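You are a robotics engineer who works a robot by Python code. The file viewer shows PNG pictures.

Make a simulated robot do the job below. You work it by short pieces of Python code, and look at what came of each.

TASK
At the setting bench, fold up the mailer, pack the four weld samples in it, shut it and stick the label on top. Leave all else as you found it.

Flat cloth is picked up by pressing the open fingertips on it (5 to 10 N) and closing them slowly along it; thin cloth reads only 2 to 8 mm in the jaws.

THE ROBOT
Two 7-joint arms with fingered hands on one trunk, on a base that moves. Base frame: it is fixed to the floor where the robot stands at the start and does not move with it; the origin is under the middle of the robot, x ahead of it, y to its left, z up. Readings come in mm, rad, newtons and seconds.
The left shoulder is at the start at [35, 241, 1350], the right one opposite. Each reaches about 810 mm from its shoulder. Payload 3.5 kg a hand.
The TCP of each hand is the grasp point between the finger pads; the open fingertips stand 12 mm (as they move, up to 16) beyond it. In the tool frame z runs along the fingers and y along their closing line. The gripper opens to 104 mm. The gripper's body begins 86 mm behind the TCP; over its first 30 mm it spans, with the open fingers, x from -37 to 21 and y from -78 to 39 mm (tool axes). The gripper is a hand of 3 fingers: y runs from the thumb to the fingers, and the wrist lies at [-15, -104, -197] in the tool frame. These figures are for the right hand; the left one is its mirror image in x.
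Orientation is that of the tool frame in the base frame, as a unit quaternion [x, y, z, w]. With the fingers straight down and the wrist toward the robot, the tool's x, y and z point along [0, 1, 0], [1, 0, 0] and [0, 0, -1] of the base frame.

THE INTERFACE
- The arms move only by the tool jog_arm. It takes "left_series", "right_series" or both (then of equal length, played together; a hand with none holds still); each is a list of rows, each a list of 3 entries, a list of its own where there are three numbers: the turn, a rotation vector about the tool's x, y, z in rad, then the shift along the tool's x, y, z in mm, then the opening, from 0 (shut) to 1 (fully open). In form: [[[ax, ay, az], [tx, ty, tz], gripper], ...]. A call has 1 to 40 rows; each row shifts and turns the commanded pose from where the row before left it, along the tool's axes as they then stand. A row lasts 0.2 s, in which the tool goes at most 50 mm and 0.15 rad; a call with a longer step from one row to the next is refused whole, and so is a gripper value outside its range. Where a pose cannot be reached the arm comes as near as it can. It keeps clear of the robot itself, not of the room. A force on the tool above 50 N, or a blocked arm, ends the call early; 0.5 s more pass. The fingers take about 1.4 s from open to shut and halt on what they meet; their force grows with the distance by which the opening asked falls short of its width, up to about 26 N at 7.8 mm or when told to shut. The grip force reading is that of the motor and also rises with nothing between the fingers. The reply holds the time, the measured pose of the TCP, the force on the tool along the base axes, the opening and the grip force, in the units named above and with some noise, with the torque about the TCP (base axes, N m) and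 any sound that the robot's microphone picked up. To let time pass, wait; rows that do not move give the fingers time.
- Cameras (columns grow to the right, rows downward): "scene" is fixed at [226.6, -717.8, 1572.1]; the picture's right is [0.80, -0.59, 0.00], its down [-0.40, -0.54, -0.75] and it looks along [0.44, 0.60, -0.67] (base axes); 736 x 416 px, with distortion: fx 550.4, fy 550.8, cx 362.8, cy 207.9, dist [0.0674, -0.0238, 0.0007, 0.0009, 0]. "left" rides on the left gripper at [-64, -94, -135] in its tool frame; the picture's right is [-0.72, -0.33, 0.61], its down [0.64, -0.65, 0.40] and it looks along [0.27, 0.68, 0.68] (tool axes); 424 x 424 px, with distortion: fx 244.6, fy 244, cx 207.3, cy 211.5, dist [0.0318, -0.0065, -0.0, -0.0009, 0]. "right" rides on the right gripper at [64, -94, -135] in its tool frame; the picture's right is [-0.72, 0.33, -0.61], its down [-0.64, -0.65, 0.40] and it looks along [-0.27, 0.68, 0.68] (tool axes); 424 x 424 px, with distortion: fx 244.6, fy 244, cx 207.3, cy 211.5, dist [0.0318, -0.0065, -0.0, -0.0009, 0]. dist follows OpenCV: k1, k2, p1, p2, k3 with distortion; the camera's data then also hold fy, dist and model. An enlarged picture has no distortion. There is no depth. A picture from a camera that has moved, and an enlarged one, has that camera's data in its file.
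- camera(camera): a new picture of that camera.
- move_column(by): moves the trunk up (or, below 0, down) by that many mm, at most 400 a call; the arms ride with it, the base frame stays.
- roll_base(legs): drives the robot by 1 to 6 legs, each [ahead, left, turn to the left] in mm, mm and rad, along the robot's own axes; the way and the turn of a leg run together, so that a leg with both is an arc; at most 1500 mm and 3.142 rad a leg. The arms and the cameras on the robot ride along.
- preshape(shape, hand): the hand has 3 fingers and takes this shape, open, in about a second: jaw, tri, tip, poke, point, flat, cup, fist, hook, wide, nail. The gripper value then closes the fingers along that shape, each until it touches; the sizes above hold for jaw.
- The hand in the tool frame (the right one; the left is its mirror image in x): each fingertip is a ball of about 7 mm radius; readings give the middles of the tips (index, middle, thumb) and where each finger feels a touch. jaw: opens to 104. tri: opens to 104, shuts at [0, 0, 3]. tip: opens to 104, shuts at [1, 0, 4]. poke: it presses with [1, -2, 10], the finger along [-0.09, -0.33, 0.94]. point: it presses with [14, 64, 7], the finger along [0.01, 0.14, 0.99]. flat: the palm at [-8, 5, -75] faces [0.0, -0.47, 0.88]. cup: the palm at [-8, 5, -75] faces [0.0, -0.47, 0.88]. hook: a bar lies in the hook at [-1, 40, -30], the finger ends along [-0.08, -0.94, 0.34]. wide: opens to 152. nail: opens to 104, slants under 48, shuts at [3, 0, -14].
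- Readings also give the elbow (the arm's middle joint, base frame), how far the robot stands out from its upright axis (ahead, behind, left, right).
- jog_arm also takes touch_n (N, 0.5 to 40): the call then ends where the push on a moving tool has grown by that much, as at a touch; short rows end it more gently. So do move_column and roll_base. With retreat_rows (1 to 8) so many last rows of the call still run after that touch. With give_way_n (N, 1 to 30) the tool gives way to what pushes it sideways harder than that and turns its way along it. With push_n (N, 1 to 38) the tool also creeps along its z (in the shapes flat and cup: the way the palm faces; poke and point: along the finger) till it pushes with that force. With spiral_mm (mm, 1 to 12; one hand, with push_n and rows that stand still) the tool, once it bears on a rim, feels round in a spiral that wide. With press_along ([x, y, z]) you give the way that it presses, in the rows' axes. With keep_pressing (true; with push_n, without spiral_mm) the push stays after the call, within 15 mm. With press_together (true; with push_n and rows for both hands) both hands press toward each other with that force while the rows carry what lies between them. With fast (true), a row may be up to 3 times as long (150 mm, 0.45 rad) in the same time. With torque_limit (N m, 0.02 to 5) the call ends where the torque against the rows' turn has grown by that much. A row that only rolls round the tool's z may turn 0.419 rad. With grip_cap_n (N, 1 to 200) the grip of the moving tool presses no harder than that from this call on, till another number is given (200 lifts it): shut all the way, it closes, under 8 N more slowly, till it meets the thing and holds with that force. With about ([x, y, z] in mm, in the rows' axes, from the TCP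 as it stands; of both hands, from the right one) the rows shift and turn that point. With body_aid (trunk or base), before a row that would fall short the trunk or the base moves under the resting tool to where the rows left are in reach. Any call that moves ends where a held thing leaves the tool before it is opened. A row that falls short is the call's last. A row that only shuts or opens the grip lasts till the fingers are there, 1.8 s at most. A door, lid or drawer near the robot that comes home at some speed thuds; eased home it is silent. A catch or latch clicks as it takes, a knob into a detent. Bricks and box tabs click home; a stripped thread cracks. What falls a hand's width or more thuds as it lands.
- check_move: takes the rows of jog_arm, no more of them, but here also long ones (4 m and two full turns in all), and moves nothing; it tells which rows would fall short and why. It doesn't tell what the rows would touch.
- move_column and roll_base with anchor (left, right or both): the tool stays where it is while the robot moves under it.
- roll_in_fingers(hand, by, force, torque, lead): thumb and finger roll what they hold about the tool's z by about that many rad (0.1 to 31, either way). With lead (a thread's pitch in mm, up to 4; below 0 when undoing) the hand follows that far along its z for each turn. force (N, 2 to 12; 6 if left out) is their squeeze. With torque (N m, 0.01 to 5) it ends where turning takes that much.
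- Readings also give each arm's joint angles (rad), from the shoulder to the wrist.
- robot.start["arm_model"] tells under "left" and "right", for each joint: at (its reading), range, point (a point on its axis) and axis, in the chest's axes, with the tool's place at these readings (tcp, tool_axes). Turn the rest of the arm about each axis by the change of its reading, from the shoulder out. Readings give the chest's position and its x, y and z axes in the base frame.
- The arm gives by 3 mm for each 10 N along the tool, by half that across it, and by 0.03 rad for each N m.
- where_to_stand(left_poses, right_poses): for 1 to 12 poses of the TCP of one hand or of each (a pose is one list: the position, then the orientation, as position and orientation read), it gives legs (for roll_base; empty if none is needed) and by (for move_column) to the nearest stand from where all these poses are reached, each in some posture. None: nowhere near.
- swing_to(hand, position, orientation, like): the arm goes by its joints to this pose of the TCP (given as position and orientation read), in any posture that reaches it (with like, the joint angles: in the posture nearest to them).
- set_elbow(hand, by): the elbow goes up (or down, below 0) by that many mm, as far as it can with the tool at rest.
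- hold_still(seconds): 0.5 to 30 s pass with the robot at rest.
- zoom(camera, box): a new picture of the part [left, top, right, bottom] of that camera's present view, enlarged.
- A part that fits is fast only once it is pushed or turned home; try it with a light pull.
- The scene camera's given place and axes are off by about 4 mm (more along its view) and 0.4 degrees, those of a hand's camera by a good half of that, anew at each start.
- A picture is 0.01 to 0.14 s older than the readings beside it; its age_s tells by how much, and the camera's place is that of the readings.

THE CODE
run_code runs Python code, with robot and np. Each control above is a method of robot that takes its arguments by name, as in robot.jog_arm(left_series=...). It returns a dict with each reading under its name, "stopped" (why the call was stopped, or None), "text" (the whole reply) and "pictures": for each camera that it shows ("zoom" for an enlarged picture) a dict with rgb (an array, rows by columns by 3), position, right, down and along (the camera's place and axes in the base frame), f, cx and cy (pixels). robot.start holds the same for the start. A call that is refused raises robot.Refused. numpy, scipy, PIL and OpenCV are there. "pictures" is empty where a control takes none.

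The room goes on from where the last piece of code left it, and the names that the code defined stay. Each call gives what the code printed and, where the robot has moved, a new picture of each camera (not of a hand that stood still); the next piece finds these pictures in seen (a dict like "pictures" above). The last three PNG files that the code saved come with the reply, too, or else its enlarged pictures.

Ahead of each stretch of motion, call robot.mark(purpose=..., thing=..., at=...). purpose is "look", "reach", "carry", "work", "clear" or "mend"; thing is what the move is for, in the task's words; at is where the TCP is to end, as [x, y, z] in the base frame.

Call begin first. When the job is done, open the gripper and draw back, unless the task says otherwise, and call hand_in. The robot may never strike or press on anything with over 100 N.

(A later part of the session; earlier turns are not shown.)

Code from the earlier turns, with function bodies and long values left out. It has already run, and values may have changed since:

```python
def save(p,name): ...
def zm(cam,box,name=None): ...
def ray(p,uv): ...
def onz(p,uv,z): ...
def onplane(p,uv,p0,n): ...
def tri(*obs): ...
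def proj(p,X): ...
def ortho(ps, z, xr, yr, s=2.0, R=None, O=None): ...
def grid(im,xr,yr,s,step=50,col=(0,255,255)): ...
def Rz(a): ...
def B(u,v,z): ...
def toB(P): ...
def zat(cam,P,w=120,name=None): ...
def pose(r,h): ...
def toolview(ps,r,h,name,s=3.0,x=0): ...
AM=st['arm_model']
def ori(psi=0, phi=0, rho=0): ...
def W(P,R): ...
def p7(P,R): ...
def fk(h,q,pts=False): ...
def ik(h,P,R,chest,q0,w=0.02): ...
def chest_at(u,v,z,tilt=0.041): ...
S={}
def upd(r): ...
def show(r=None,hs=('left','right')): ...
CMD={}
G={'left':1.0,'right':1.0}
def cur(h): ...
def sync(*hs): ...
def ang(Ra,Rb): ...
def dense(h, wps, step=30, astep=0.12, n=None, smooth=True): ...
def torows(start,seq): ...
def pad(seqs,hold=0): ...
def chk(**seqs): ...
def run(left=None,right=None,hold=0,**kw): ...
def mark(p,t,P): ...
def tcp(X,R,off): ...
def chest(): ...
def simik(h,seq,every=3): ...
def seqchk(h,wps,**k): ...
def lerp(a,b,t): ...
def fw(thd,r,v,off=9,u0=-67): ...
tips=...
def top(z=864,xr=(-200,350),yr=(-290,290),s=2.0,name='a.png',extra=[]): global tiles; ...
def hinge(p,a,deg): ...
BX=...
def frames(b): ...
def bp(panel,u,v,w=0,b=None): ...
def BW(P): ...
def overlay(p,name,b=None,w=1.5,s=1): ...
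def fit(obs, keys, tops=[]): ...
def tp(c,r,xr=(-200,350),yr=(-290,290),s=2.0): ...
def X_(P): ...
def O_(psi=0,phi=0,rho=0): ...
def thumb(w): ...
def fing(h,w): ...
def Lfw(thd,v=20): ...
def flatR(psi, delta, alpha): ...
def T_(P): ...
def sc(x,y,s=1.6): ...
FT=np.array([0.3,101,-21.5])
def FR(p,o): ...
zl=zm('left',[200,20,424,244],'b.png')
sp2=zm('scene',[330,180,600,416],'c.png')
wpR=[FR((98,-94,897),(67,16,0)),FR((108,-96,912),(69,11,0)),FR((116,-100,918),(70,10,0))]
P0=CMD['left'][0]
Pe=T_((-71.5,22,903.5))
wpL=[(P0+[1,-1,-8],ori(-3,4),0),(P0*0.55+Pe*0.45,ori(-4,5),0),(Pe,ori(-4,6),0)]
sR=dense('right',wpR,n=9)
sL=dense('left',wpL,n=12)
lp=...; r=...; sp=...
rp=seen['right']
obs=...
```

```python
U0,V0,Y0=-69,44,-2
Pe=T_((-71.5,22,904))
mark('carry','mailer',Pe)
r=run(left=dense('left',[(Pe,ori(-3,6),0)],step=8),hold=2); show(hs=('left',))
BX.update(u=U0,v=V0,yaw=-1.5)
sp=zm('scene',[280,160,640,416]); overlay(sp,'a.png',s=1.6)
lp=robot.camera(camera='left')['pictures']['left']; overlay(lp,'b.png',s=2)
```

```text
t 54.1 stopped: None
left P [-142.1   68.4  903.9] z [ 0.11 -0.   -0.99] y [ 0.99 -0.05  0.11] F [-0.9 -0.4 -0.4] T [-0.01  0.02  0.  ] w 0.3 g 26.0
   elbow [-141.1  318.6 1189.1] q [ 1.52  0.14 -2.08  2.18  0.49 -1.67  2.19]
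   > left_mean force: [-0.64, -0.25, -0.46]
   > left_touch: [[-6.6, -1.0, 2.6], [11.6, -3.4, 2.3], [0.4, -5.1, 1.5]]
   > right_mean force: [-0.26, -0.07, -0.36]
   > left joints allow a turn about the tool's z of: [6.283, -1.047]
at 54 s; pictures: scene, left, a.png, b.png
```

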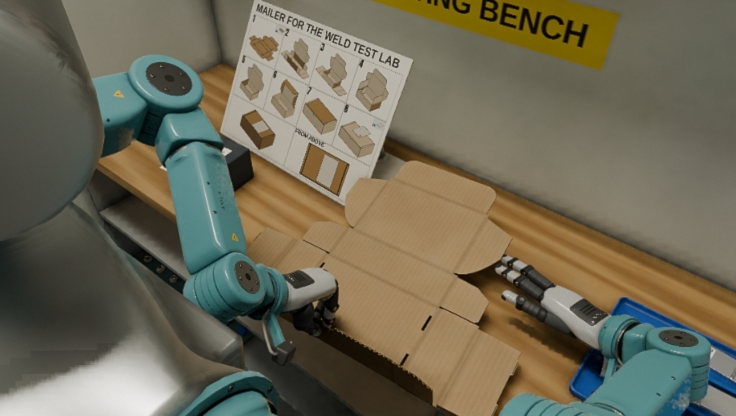

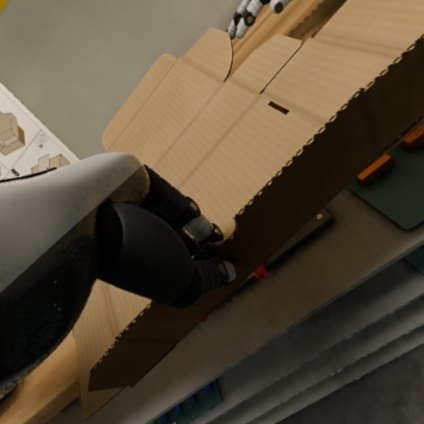

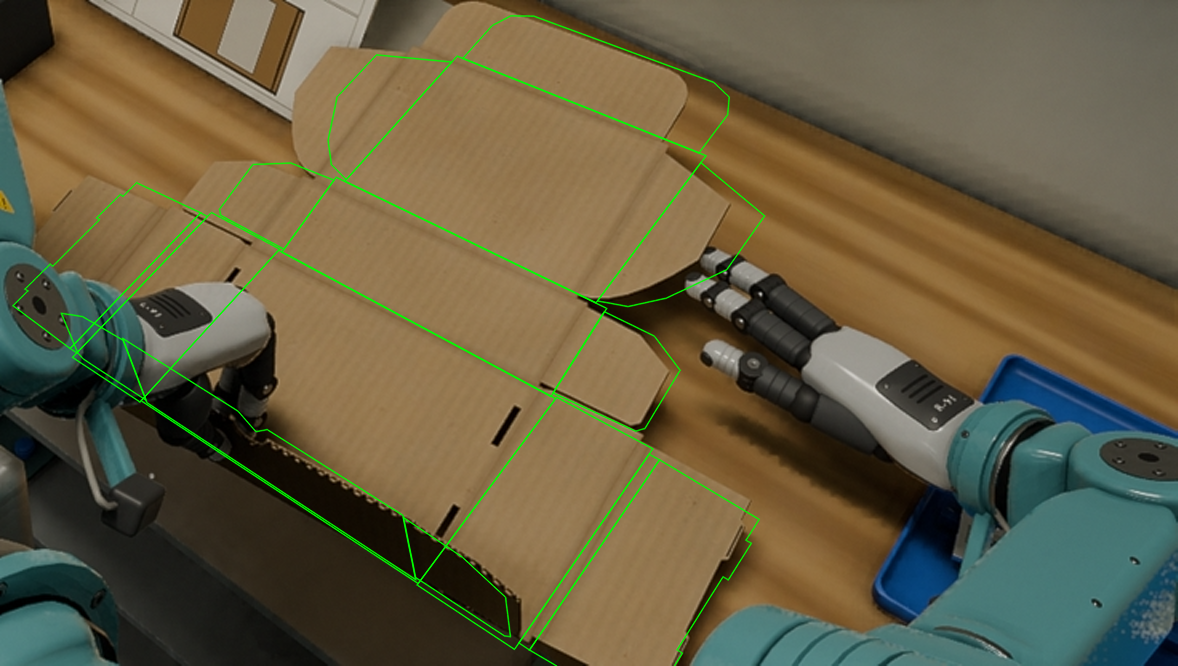

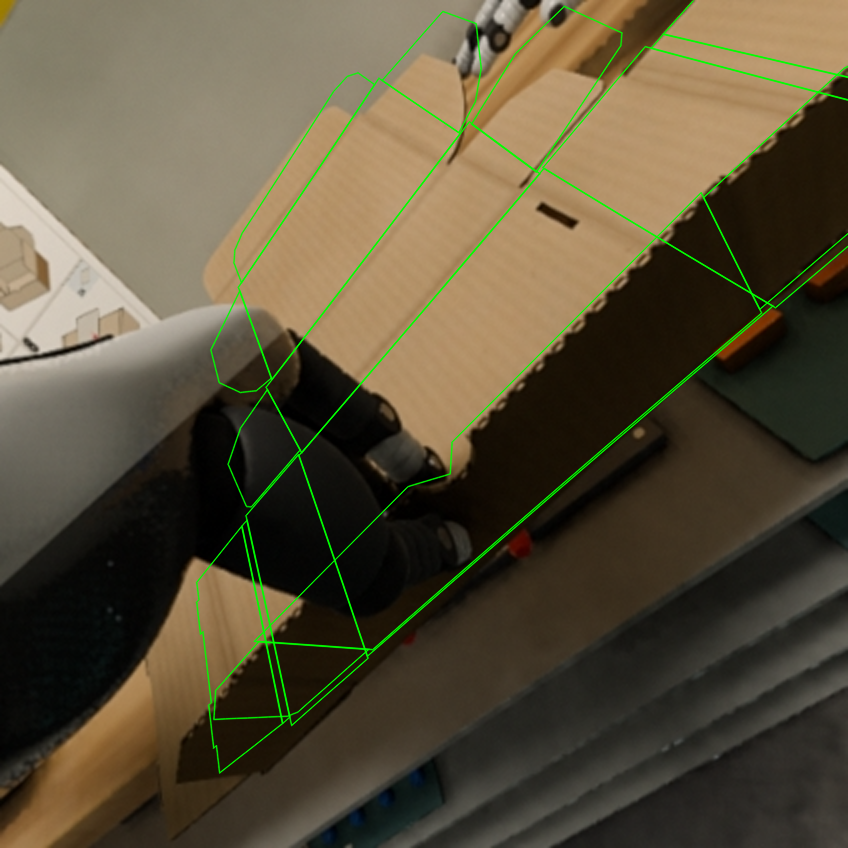

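```python
obs=[(sp,sc(729,206),'wingR',(234,-151,1.5)),(sp,sc(701,259),'wingR',(188,-151,1.5)),(sp,sc(750,501),'inR',(61,-238.5,1.5)),
(sp,sc(330,47),'wingL',(234,151,1.5)),(sp,sc(506,426),'floor',(35,-101.5,1.5)),(sp,sc(447,521),'floor',(-35,-101.5,1.5)),(sp,sc(667,152),'lid',(259.5,-97.5,1.5)),(sp,sc(643,437),'sideR',(68,-171,1.5)),(sp,sc(89,177),'inL',(61,238.5,1.5)),(sp,sc(580,296),'lid',(131,-97.5,1.5)),
(lp,sc(557,215,2),'floor',(35,-101.5,1.5)),(lp,sc(421,55,2),'wingR',(234,-151,1.5)),(lp,sc(455,66,2),'wingR',(188,-151,1.5)),(lp,sc(470,433,2),'front',(-129.5,-11,0)),(lp,sc(352,115,2),'lid',(259.5,-97.5,1.5)),(sp,sc(669,372),'earBR',(112,-167,1.5))]
fit(obs,['u','v','z','yaw','pitch','roll','front','back','lid','wingR','earBR']); overlay(sp,'a.png',s=1.6)
for q in [('wingR',188,-151),('wingR',234,-151),('wingR',153,-131),('wingR',190,-118),('earBR',112,-167),('earBR',125,-142),('wingL',234,151),('wingL',188,151),('wingL',253,97),('floor',-67,108),('floor',-67,-108),('floor',-15,15)]: print(q,bp(*q,-1.5))
for t in tips('right'): print(np.linalg.solve(frames(BX)['lid'],np.r_[t,1]))
z=zat('scene',B(125,-95,925),70,'b.png'); z=zm('right',[130,40,330,240],'c.png')
```

```text
{'u': -78.5, 'v': 48.3, 'z': 885.3, 'yaw': 3.8, 'pitch': 6.6, 'roll': -1.6, 'front': 84.7, 'back': 10.1, 'lid': -4.0, 'wingR': 2.1, 'earBR': -2.4} rms 1.47 max 4.38
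('wingR', 188, -151) [114.  -89.9 928.2]
('wingR', 234, -151) [158.8 -86.8 938.2]
('wingR', 153, -131) [ 78.8 -72.3 919.3]
('wingR', 190, -118) [114.1 -56.8 926.5]
('earBR', 112, -167) [  42.6 -110.8  906.4]
('earBR', 125, -142) [ 53.1 -85.  910.5]
('wingL', 234, 151) [140.3 214.5 928.1]
('wingL', 188, 151) [ 95.5 211.4 918.1]
('wingL', 253, 97) [162.2 161.9 933.7]
('floor', -67, 108) [-151.4  151.7  873.2]
('floor', -67, -108) [-137.9  -63.8  879. ]
('floor', -15, 15) [-94.1  62.3 881.7]
[ 173.6 -159.6   -3.5    1. ]
[ 199.  -158.5  -10.3    1. ]
[ 131.1 -189.7    7.1    1. ]
at 54 s; pictures: a.png, b.png, c.png
```

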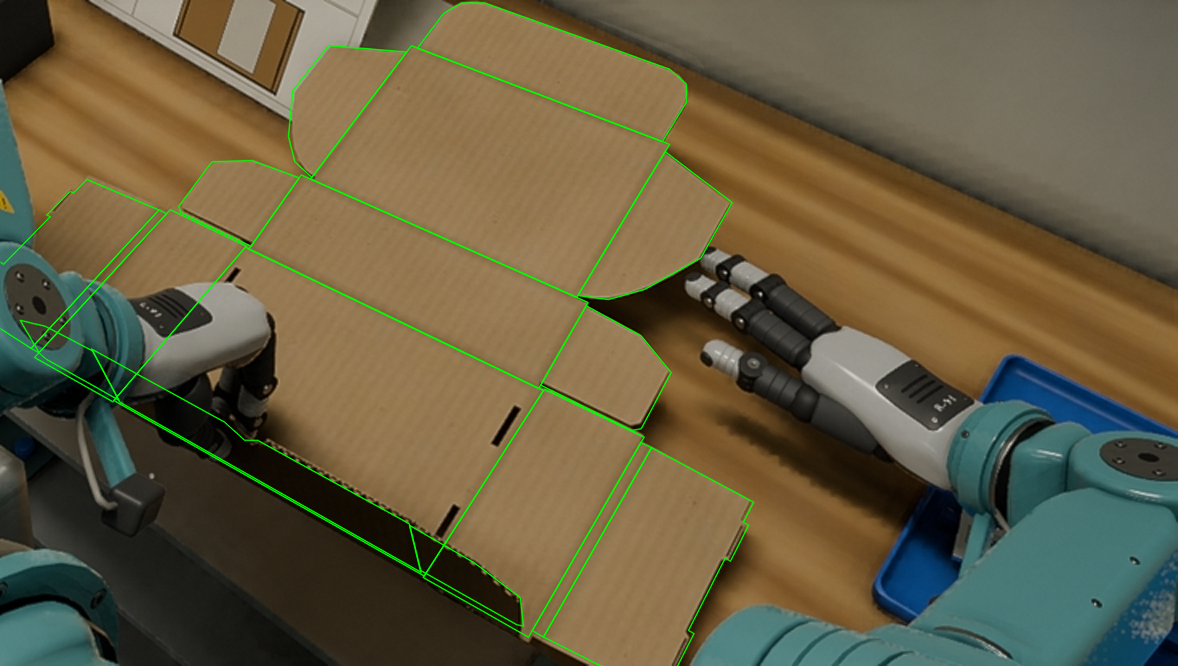

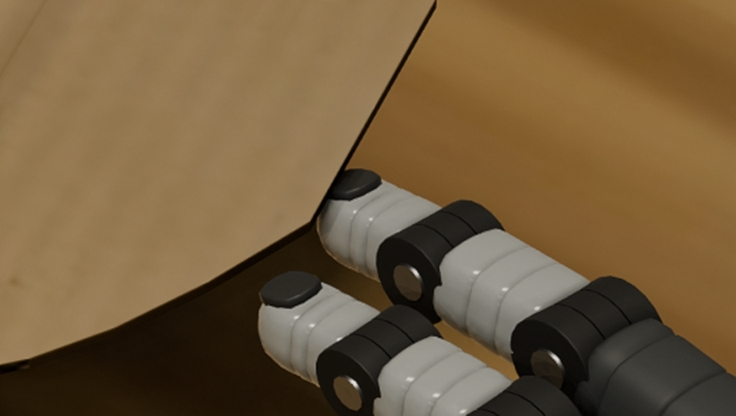

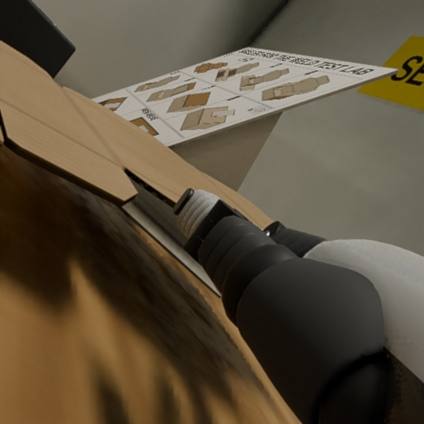

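```python
wpR=[FR((117,-98,906),(70,10,0)),FR((121,-85,901),(71,10,0)),FR((126,-64,902),(72,10,0))]
sR=dense('right',wpR,step=14)
mark('mend','mailer lid',wpR[-1][0])
r=run(right=sR,hold=1); show(); print(tips('right'))
sp=zm('scene',[280,160,640,416]); overlay(sp,'a.png',s=1.6)
lp=robot.camera(camera='left')['pictures']['left']; overlay(lp,'b.png',s=2)
```

```text
t 55.1 stopped: None
left P [-142.3   68.   904. ] z [ 0.11 -0.01 -0.99] y [ 0.99 -0.05  0.11] F [-1.   0.2 -0.5] T [ 0.05 -0.01 -0.01] w 0.3 g 26.1
   elbow [-145.8  319.9 1190.1] q [ 1.52  0.14 -2.08  2.18  0.5  -1.66  2.18]
right P [  88.3 -169.7  841.1] z [ 0.16  0.45 -0.88] y [0.3  0.83 0.47] F [-0.3  0.5  0.2] T [-0.    0.02  0.01] w 0.0 g 0.2
   elbow [-182.9 -266.7 1110.9] q [ 1.08  0.32 -0.3   0.11  1.67 -1.36 -1.97]
   > left_touch: [[-7.1, -1.4, 2.1], [10.8, -3.4, 2.4], [-0.1, -5.1, 2.4]]
   > right hand out of reach, approached as far as the arm can: row 2 (row 2: the arm is stretched; short by 12.0 mm and 0.017 rad)
   > right joints allow a turn about the tool's z of: [0.0, 0.0]
[[ 101.5  -97.9  908.4]
 [ 127.   -94.1  909. ]
 [  59.7 -130.6  910.1]]
at 55 s; pictures: scene, right, a.png, b.png
```

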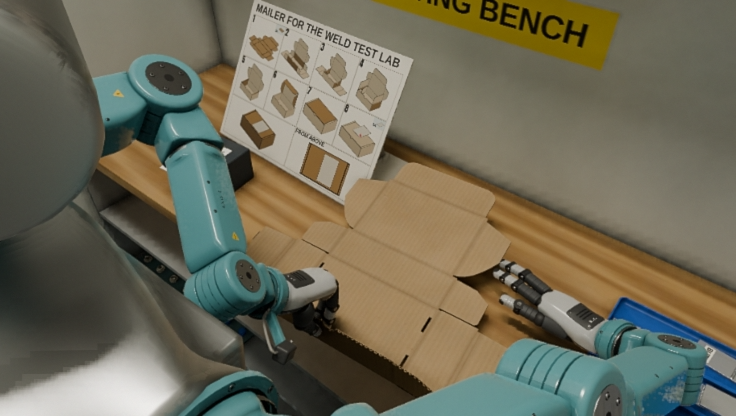

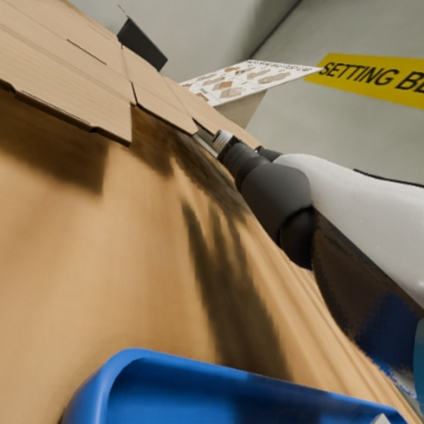

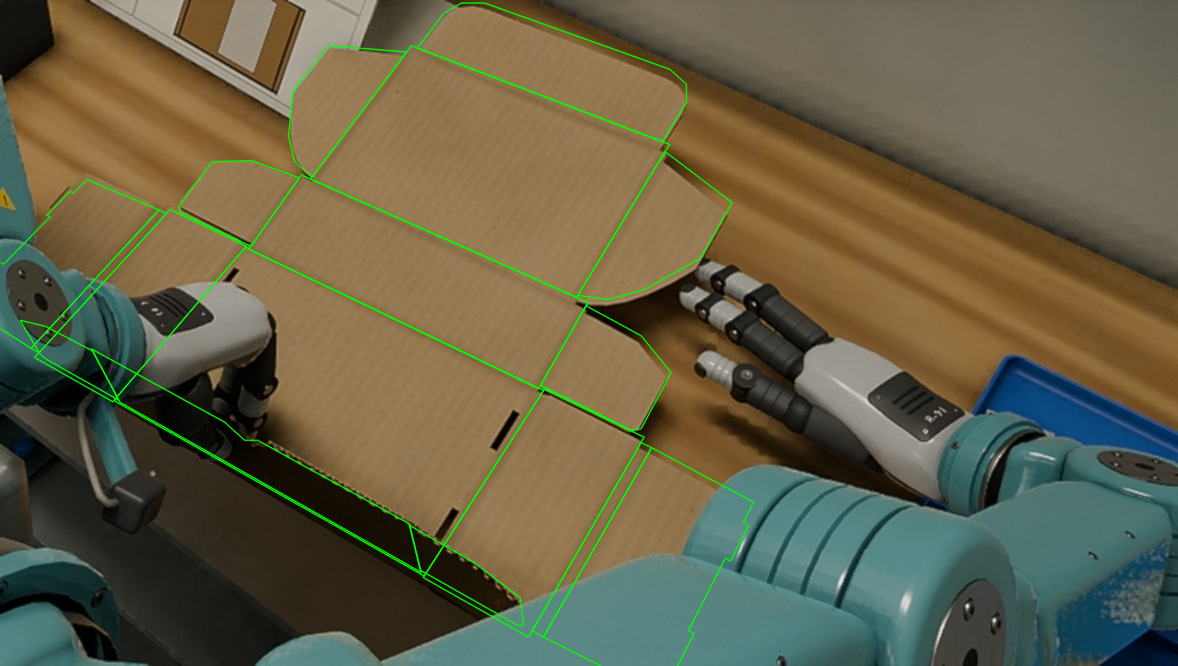

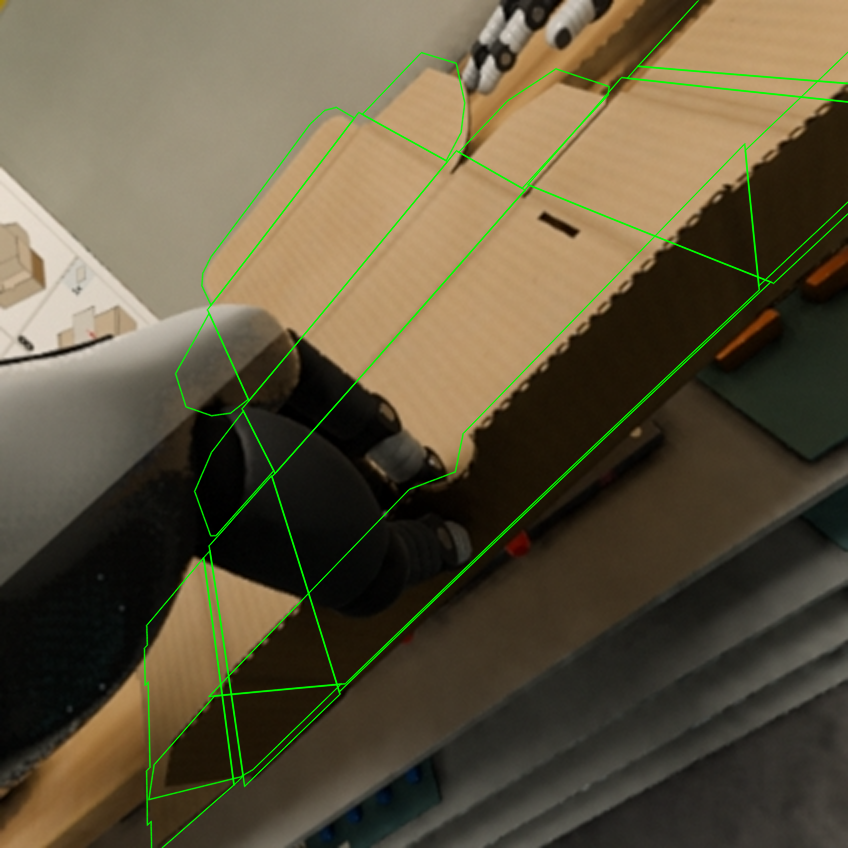

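```python
sync('right')
robot.mark(purpose='mend',thing='mailer lid',at=[float(x) for x in S['r']['right_position']])
r=upd(robot.roll_base(legs=[[0,0,0.23]],anchor='both')); show(); print(tips('right'),r['robot x, y, heading'],r['stands out'])
sp=zm('scene',[280,160,640,416]); overlay(sp,'a.png',s=1.6)
lp=robot.camera(camera='left')['pictures']['left']; overlay(lp,'b.png',s=2)
```

```text
t 56.1 stopped: None
left P [-142.    68.7  903.7] z [ 0.11 -0.01 -0.99] y [ 0.99 -0.05  0.11] F [ 0.1  0.5 -1. ] T [ 0.04 -0.03 -0.04] w 0.3 g 25.7
   elbow [-145.   321.7 1189.2] q [ 1.52  0.13 -2.07  2.17  0.5  -1.65  2.17]
right P [  88.7 -168.5  842.2] z [ 0.15  0.44 -0.88] y [0.3  0.83 0.47] F [ 0.6 -1.  -0.4] T [-0.02 -0.    0.02] w 0.0 g 0.0
   elbow [-176.2 -260.3 1116.2] q [ 1.1   0.32 -0.29  0.06  1.66 -1.37 -2.  ]
   > left_touch: [[-6.2, -0.8, 3.2], [12.0, -3.2, 1.8], [1.2, -5.4, 2.1]]
   > cut short: leg 1
[[ 101.7  -96.4  909.2]
 [ 127.2  -92.6  909.7]
 [  60.  -129.3  911.1]] [131.3, -393.5, 0.297] [629.0, 240.0, 329.0, 475.0]
at 56 s; pictures: scene, a.png, b.png
```

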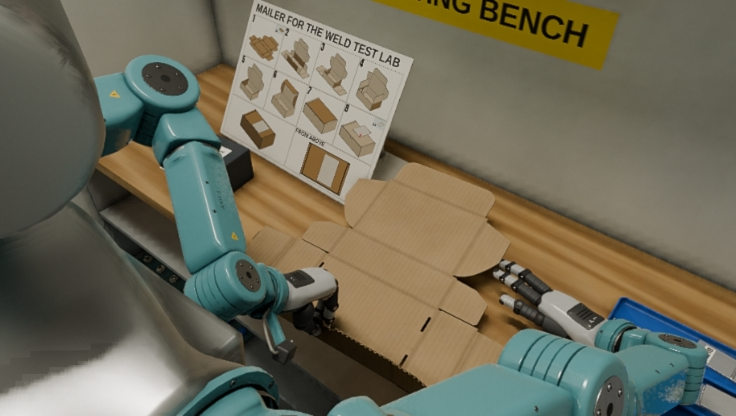

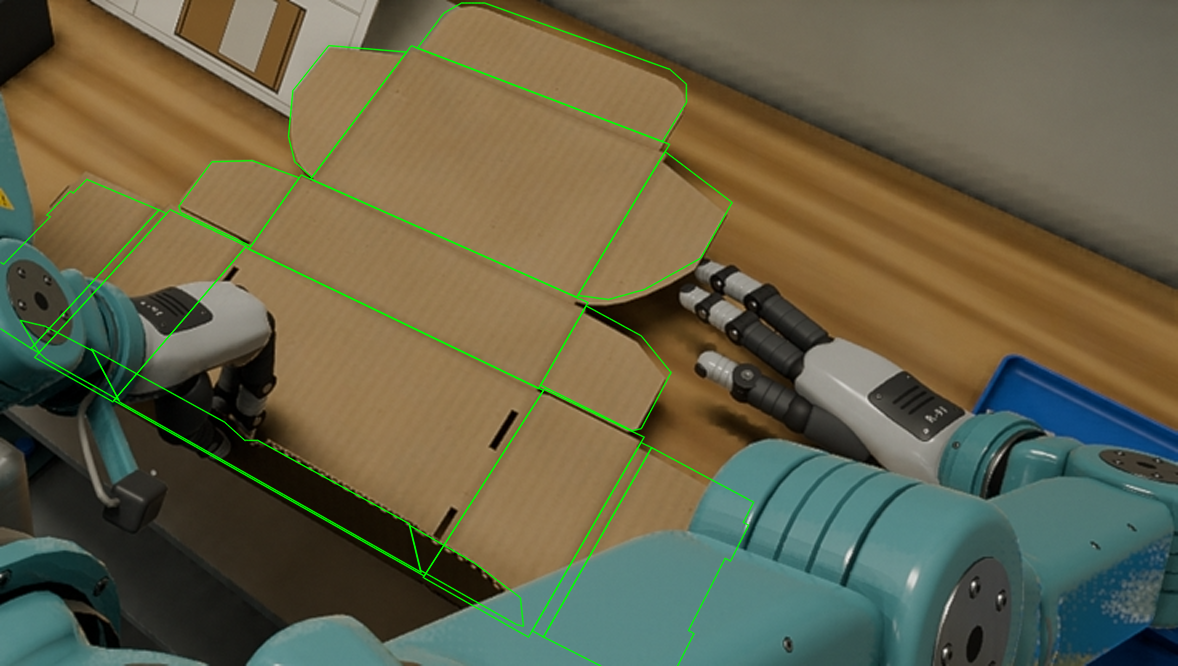

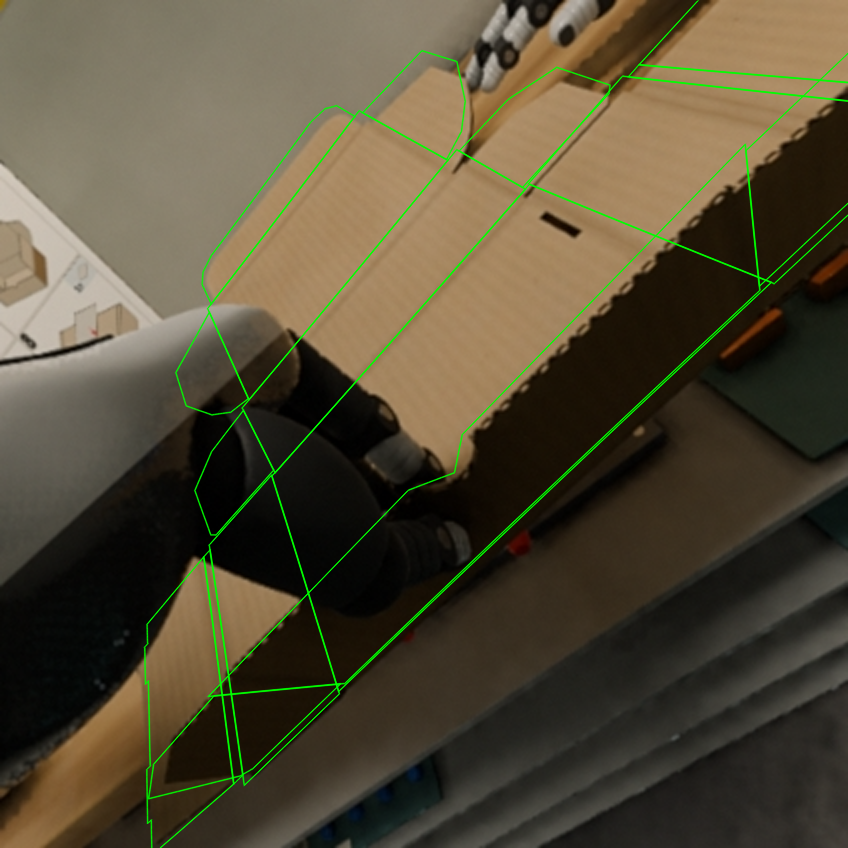

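```python
sync('right')
wpR=[FR((120,-96,902),(66,11,0)),FR((127,-80,899),(61,12,0)),FR((133,-60,901),(56,12,0))]
sR=dense('right',wpR,step=14)
r=chk(right=sR); simik('right',sR,2)
if 'fall short' not in r['text']:
    mark('mend','mailer lid',wpR[-1][0])
    r=run(right=sR,hold=1); show(); print(tips('right'),CMD['right'][0])
    sp=zm('scene',[280,160,640,416]); overlay(sp,'a.png',s=1.6)
    lp=robot.camera(camera='left')['pictures']['left']; overlay(lp,'b.png',s=2)
```

```text
check 4 rows: right hand would fall short: row 1, 2, 3, 4 (row 1: joint 4 at its end (1 is at the shoulder); short by 5.0 mm and 0.087 rad; another posture of the arm reaches the last pose; with body_aid the robot looks for a place from which the rows are in reach)
right fingertips at the last pose, as now bent (base frame): [[755.0, -335.0, 902.0], [780.0, -332.0, 902.0], [714.0, -370.0, 905.0]]
0 [  87.7 -168.2  836.5] [ 1.08  0.32 -0.3   0.06  1.7  -1.31 -1.98] elb [-179.2 -259.7 1112.9] wr [  37.5 -346.6  958.4] 7.4 2.3
2 [  87.8 -140.4  835.8] [ 1.07  0.28 -0.42  0.06  1.83 -1.22 -1.93] elb [-177.7 -244.1 1107.4] wr [  40.6 -320.3  949.6] 19.6 5.9
3 [  87.8 -127.6  837.4] [ 1.07  0.26 -0.51  0.06  1.94 -1.19 -1.91] elb [-177.1 -236.3 1105. ] wr [  42.1 -308.4  946.5] 25.1 7.5
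at 56 s; pictures: scene
```

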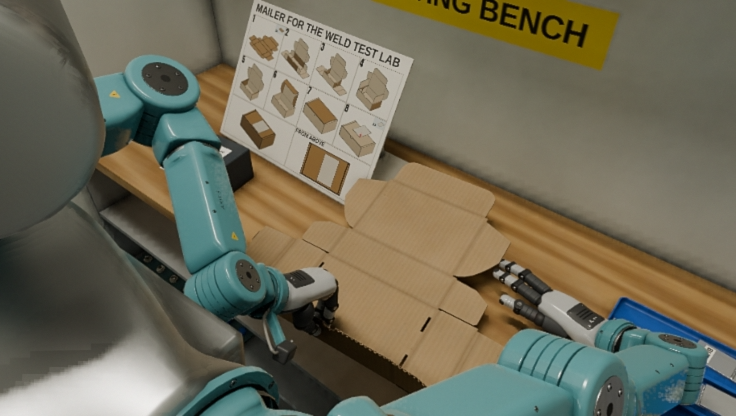

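```python
def wristdist(q4):
    q=np.array(AM['right']['at']); q[3]=q4; o=fk('right',q,True)[2]; return np.linalg.norm(o[5]-o[1])
print([(a,round(float(wristdist(a)),1)) for a in (0.04,0.1,0.2,0.3,0.4,0.5,0.7,0.9,1.1)])
def jointpath(h,q1,off,n=6):
    q0=np.array(S['r'][h+'_joint angles']); C=chest()
    for t in np.linspace(0,1,n):
        P,R,o=fk(h,q0+(q1-q0)*t,True); Pw=C[0]+C[1]@P; Rw=C[1]@R
        print(round(t,2),'tip',toB(Pw+Rw@off),'cam',toB(Pw+Rw@np.array([64 if h=='right' else -64,-94,-135])),'wr',toB(C[0]+C[1]@o[5]),'elb',toB(C[0]+C[1]@o[3]))
Pt,Rt,_=FR((131,-62,903),(57,12,0))
qg=np.array(S['r']['right_joint angles']); qg[3]=0.9; qg[0]-=0.35
q1,e,a=ik('right',*W(Pt,Rt),chest(),qg); print(np.array2string(q1,precision=2),e,a)
jointpath('right',q1,FT)
```

```text
[(0.04, 581.2), (0.1, 582.3), (0.2, 583.0), (0.3, 582.2), (0.4, 580.0), (0.5, 576.3), (0.7, 564.7), (0.9, 547.5), (1.1, 524.8)]
[ 0.59  0.38 -0.22  1.05  1.49 -1.03 -1.34] 0.002122998822846682 0.0010044095325507027
0.0 tip [115.2 -94.9 909.5] cam [ -20.1 -286.2  917.7] wr [  41.8 -349.1  967.2] elb [-176.9 -261.1 1118.2]
0.2 tip [124.7 -90.5 894.7] cam [ -17.2 -276.3  911.9] wr [  43.4 -339.8  962.2] elb [-192.2 -264.7 1093.5]
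0.4 tip [131.5 -85.  886.2] cam [ -18.2 -264.   908.9] wr [  40.1 -329.   960. ] elb [-209.8 -268.5 1070.6]
0.6 tip [135.3 -78.5 884.5] cam [ -23.1 -249.6  908.9] wr [  32.  -316.9  960.7] elb [-229.6 -272.2 1049.7]
0.8 tip [135.3 -70.8 890. ] cam [ -32.  -233.5  912.4] wr [  19.1 -303.7  964.3] elb [-251.4 -275.9 1031.1]
1.0 tip [131. -62. 903.] cam [ -45.  -216.   919.5] wr [   1.5 -289.9  970.8] elb [-274.8 -279.7 1014.7]
at 56 s; pictures: none, as the robot has not moved
```

```python
Pt,Rt,_=FR((131,-62,903),(61,13,0))
q1,e,a=ik('right',*W(Pt,Rt),chest(),q1); print(np.array2string(q1,precision=2),e,a)
pp=p7(Pt,Rt)
mark('mend','mailer lid',Pt)
r=upd(robot.swing_to(hand='right',position=pp[:3],orientation=pp[3:],like=[float(x) for x in q1])); sync('right'); show(); print(tips('right'))
sp=zm('scene',[280,160,640,416]); overlay(sp,'a.png',s=1.6)
lp=robot.camera(camera='left')['pictures']['left']; overlay(lp,'b.png',s=2)
```

```text
[ 0.68  0.37 -0.23  0.93  1.51 -1.1  -1.42] 0.0007354044581282695 0.000269492571309568
t 58.1 stopped: None
left P [-141.8   68.5  903.6] z [ 0.11 -0.01 -0.99] y [ 0.99 -0.05  0.11] F [-0.2 -0.2 -0.1] T [-0.01 -0.05  0.  ] w 0.3 g 25.9
   elbow [-145.   321.7 1189.2] q [ 1.52  0.13 -2.07  2.17  0.5  -1.65  2.17]
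right P [  90.3 -134.7  840.5] z [ 0.2   0.37 -0.91] y [0.44 0.79 0.42] F [-0.2  0.3  0.2] T [-0.02  0.03 -0.01] w 0.0 g 0.0
   elbow [-255.2 -281.  1025.4] q [ 0.68  0.38 -0.26  0.93  1.53 -1.09 -1.42]
   > left_touch: [[-5.9, -1.1, 2.8], [10.5, -1.7, 1.5], [1.6, -4.4, 2.1]]
   > right_touch: [[14.0, 83.9, -48.0], -, -]
[[116.5 -62.3 903.2]
 [142.2 -62.7 903.1]
 [ 70.1 -87.9 907.6]]
at 58 s; pictures: scene, right, a.png, b.png
```

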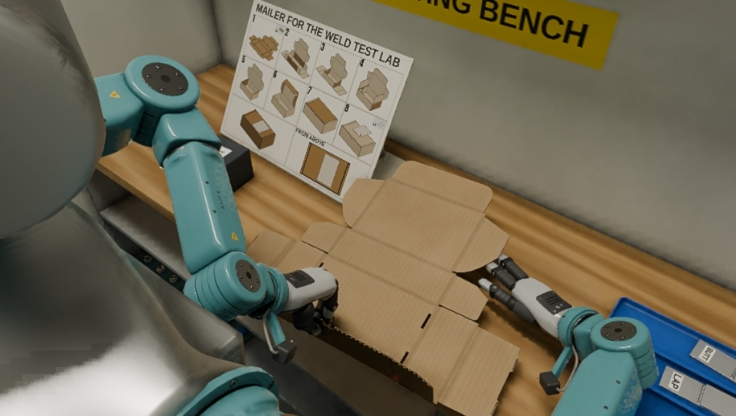

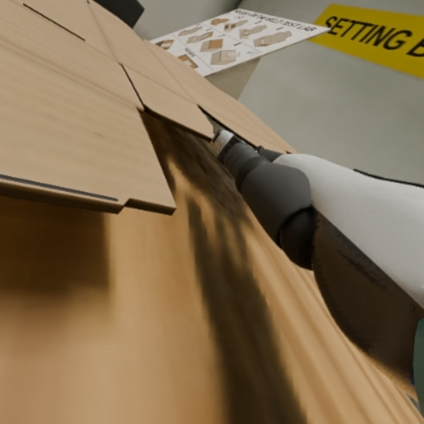

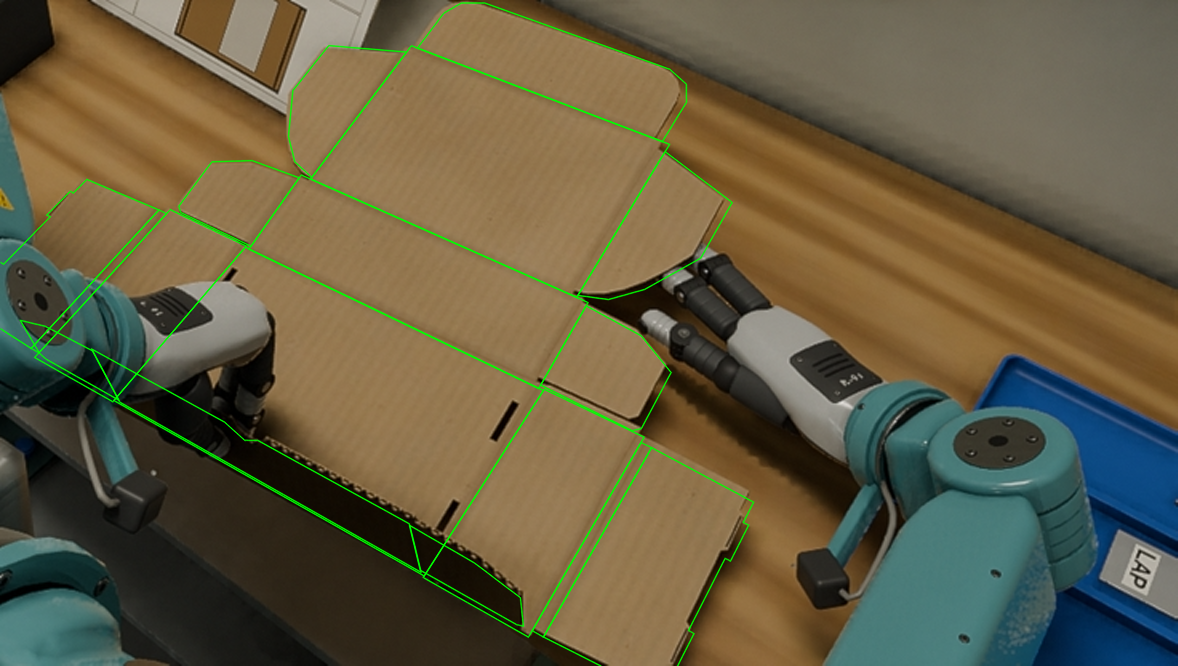

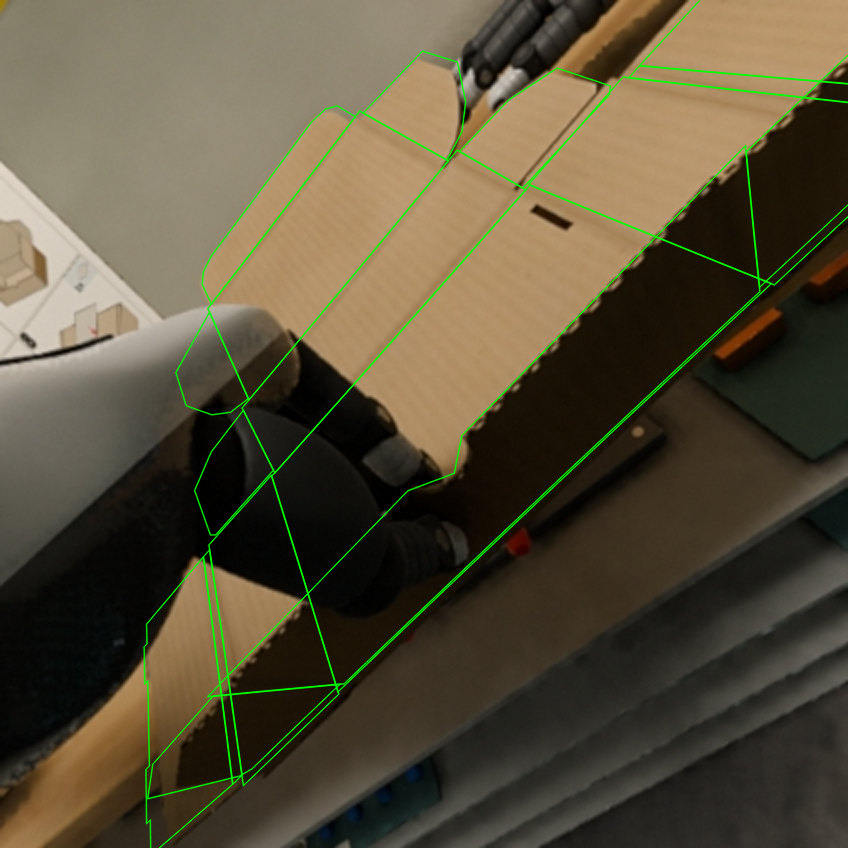

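```python
U0,V0,Y0=-69,54,5
sync('left'); G['left']=0.0
Rh=ori(3,14)
P0=CMD['left'][0]
wp=[(P0+[2,0,-2],ori(-1,7),16),(tcp(T_((-22,14,893)),ori(2,11),fing('left',46)),ori(2,11),46),(tcp(T_((-13,10,872.5)),Rh,fing('left',58)),Rh,58)]
sL=dense('left',wp,step=10)
r=chk(left=sL)
if 'fall short' not in r['text']:
    mark('work','mailer',wp[-1][0])
    run(left=sL)
    r=upd(robot.jog_arm(left_series=[[[0,0,0],[0,0,0],G['left']]]*6,push_n=20,keep_pressing=True,press_along=[float(x) for x in Rh.T@np.array([0,0,-1.])])); show(); print(tips('left'))
    BX.update(u=U0,v=V0,yaw=Y0,z=862.2,pitch=0,roll=0,front=84,back=20,lid=8,wingR=5,earBR=0)
    sp=zm('scene',[280,140,640,416]); overlay(sp,'a.png',s=1.6)
    lp=robot.camera(camera='left')['pictures']['left']; overlay(lp,'b.png',s=2)
```

```text
check 6 rows: every row is in reach
left fingertips at the last pose, as now bent (base frame): [[499.0, -292.0, 866.0], [492.0, -277.0, 867.0], [486.0, -290.0, 864.0]]
t 61.5 stopped: None
left P [-116.7   57.8  867.3] z [ 0.27  0.01 -0.96] y [0.96 0.06 0.27] F [-5.2  2.  20.7] T [ 0.18 -0.75  0.12] w 58.1 g 0.1
   elbow [-155.5  287.4 1151.6] q [ 1.39  0.01 -2.16  1.97  0.32 -1.76  2.27]
right P [  90.1 -133.4  840.5] z [ 0.2   0.37 -0.91] y [0.44 0.79 0.42] F [-0.9 -0.7 -2.8] T [-0.09  0.02  0.01] w 96.1 g 0.1
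   elbow [-255.5 -279.7 1028.5] q [ 0.68  0.38 -0.26  0.93  1.52 -1.09 -1.42]
   > left_mean force: [-4.58, 0.1, 15.91]
   > left_still pressing with: 20
   > left_touch: [[-9.1, 39.1, 12.5], [8.0, 36.2, 12.2], -]
   > right_mean force: [0.36, -0.95, -2.28]
   > right_touch: [[15.5, 86.4, -44.6], -, -]
   > left joints allow a turn about the tool's z of: [6.283, -1.047]
[[ -81.    54.   872.7]
 [ -82.8   70.7  872.9]
 [-151.4   55.9  855.1]]
at 62 s; pictures: scene, right, left, a.png, b.png
```

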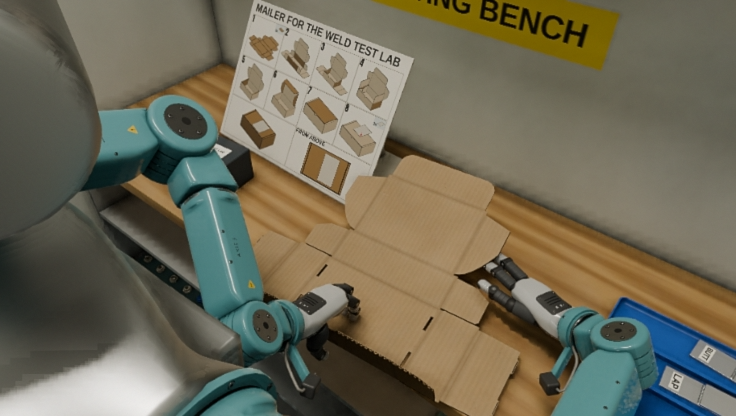

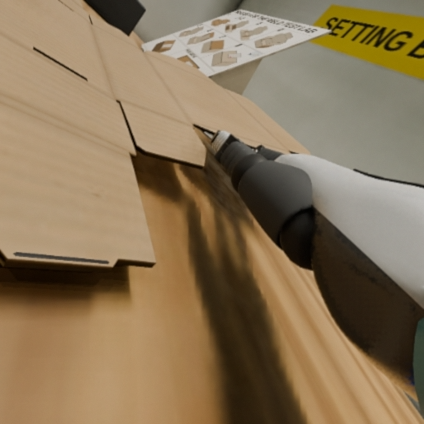

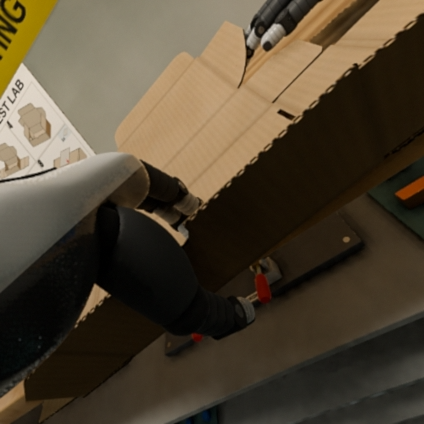

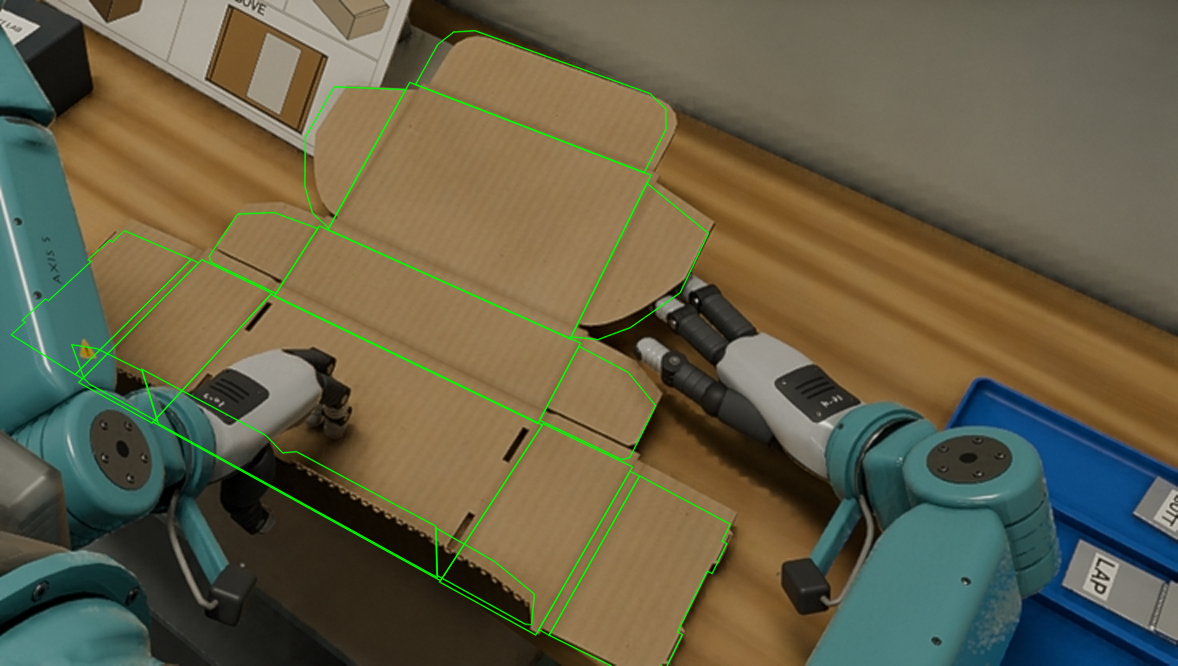

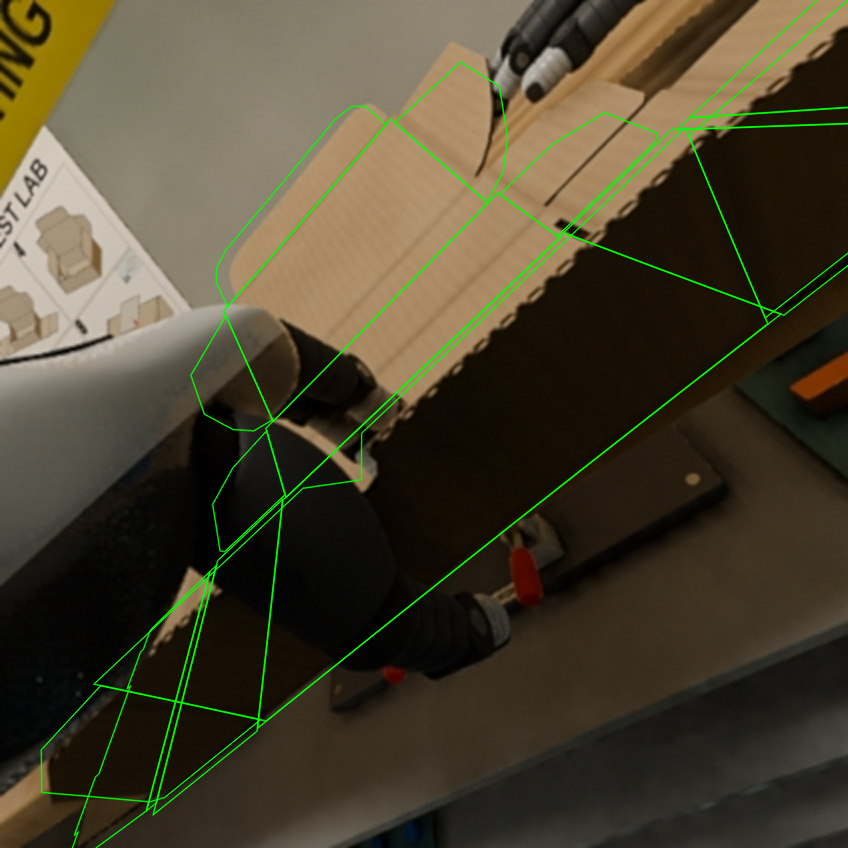

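```python
def press(h,n,rows=6,down=True):
    R=cur(h)[1]
    kw={'press_along':[float(x) for x in R.T@np.array([0,0,-1.])]} if down else {}
    return upd(robot.jog_arm(**{h+'_series':[[[0,0,0],[0,0,0],G[h]]]*rows},push_n=n,keep_pressing=True,**kw))
press('left',30,8); show(); print(tips('left'))
sp=zm('scene',[280,140,640,416]); overlay(sp,'a.png',s=1.6)
lp=robot.camera(camera='left')['pictures']['left']; overlay(lp,'b.png',s=2)
rp=robot.camera(camera='right')['pictures']['right']; overlay(rp,'c.png',s=2)
```

```text
t 63.5 stopped: None
left P [-117.5   56.5  863.3] z [ 0.29  0.02 -0.96] y [0.96 0.05 0.29] F [-7.4  1.8 29.7] T [ 0.37 -1.13  0.14] w 58.1 g 0.0
   elbow [-157.5  287.6 1143.7] q [ 1.37  0.01 -2.17  1.95  0.3  -1.77  2.28]
right P [  89.8 -133.5  840.8] z [ 0.2   0.36 -0.91] y [0.44 0.8  0.42] F [ 0.3 -1.7 -3.2] T [-0.1   0.05 -0.04] w 96.1 g 0.0
   elbow [-255.5 -279.7 1028.5] q [ 0.68  0.38 -0.26  0.93  1.52 -1.09 -1.42]
   > left_mean force: [-6.53, -0.13, 27.23]
   > left_still pressing with: 30
   > left_touch: [-, [9.6, 37.6, 12.3], -]
   > right_mean force: [0.47, -0.3, -2.65]
   > right_touch: [[17.4, 87.2, -46.4], -, -]
   > left joints allow a turn about the tool's z of: [6.283, -1.047]
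[[ -81.9   52.6  869.2]
 [ -80.9   70.   870.7]
 [-151.9   54.8  850.5]]
at 64 s; pictures: scene, left, a.png, b.png, c.png
```

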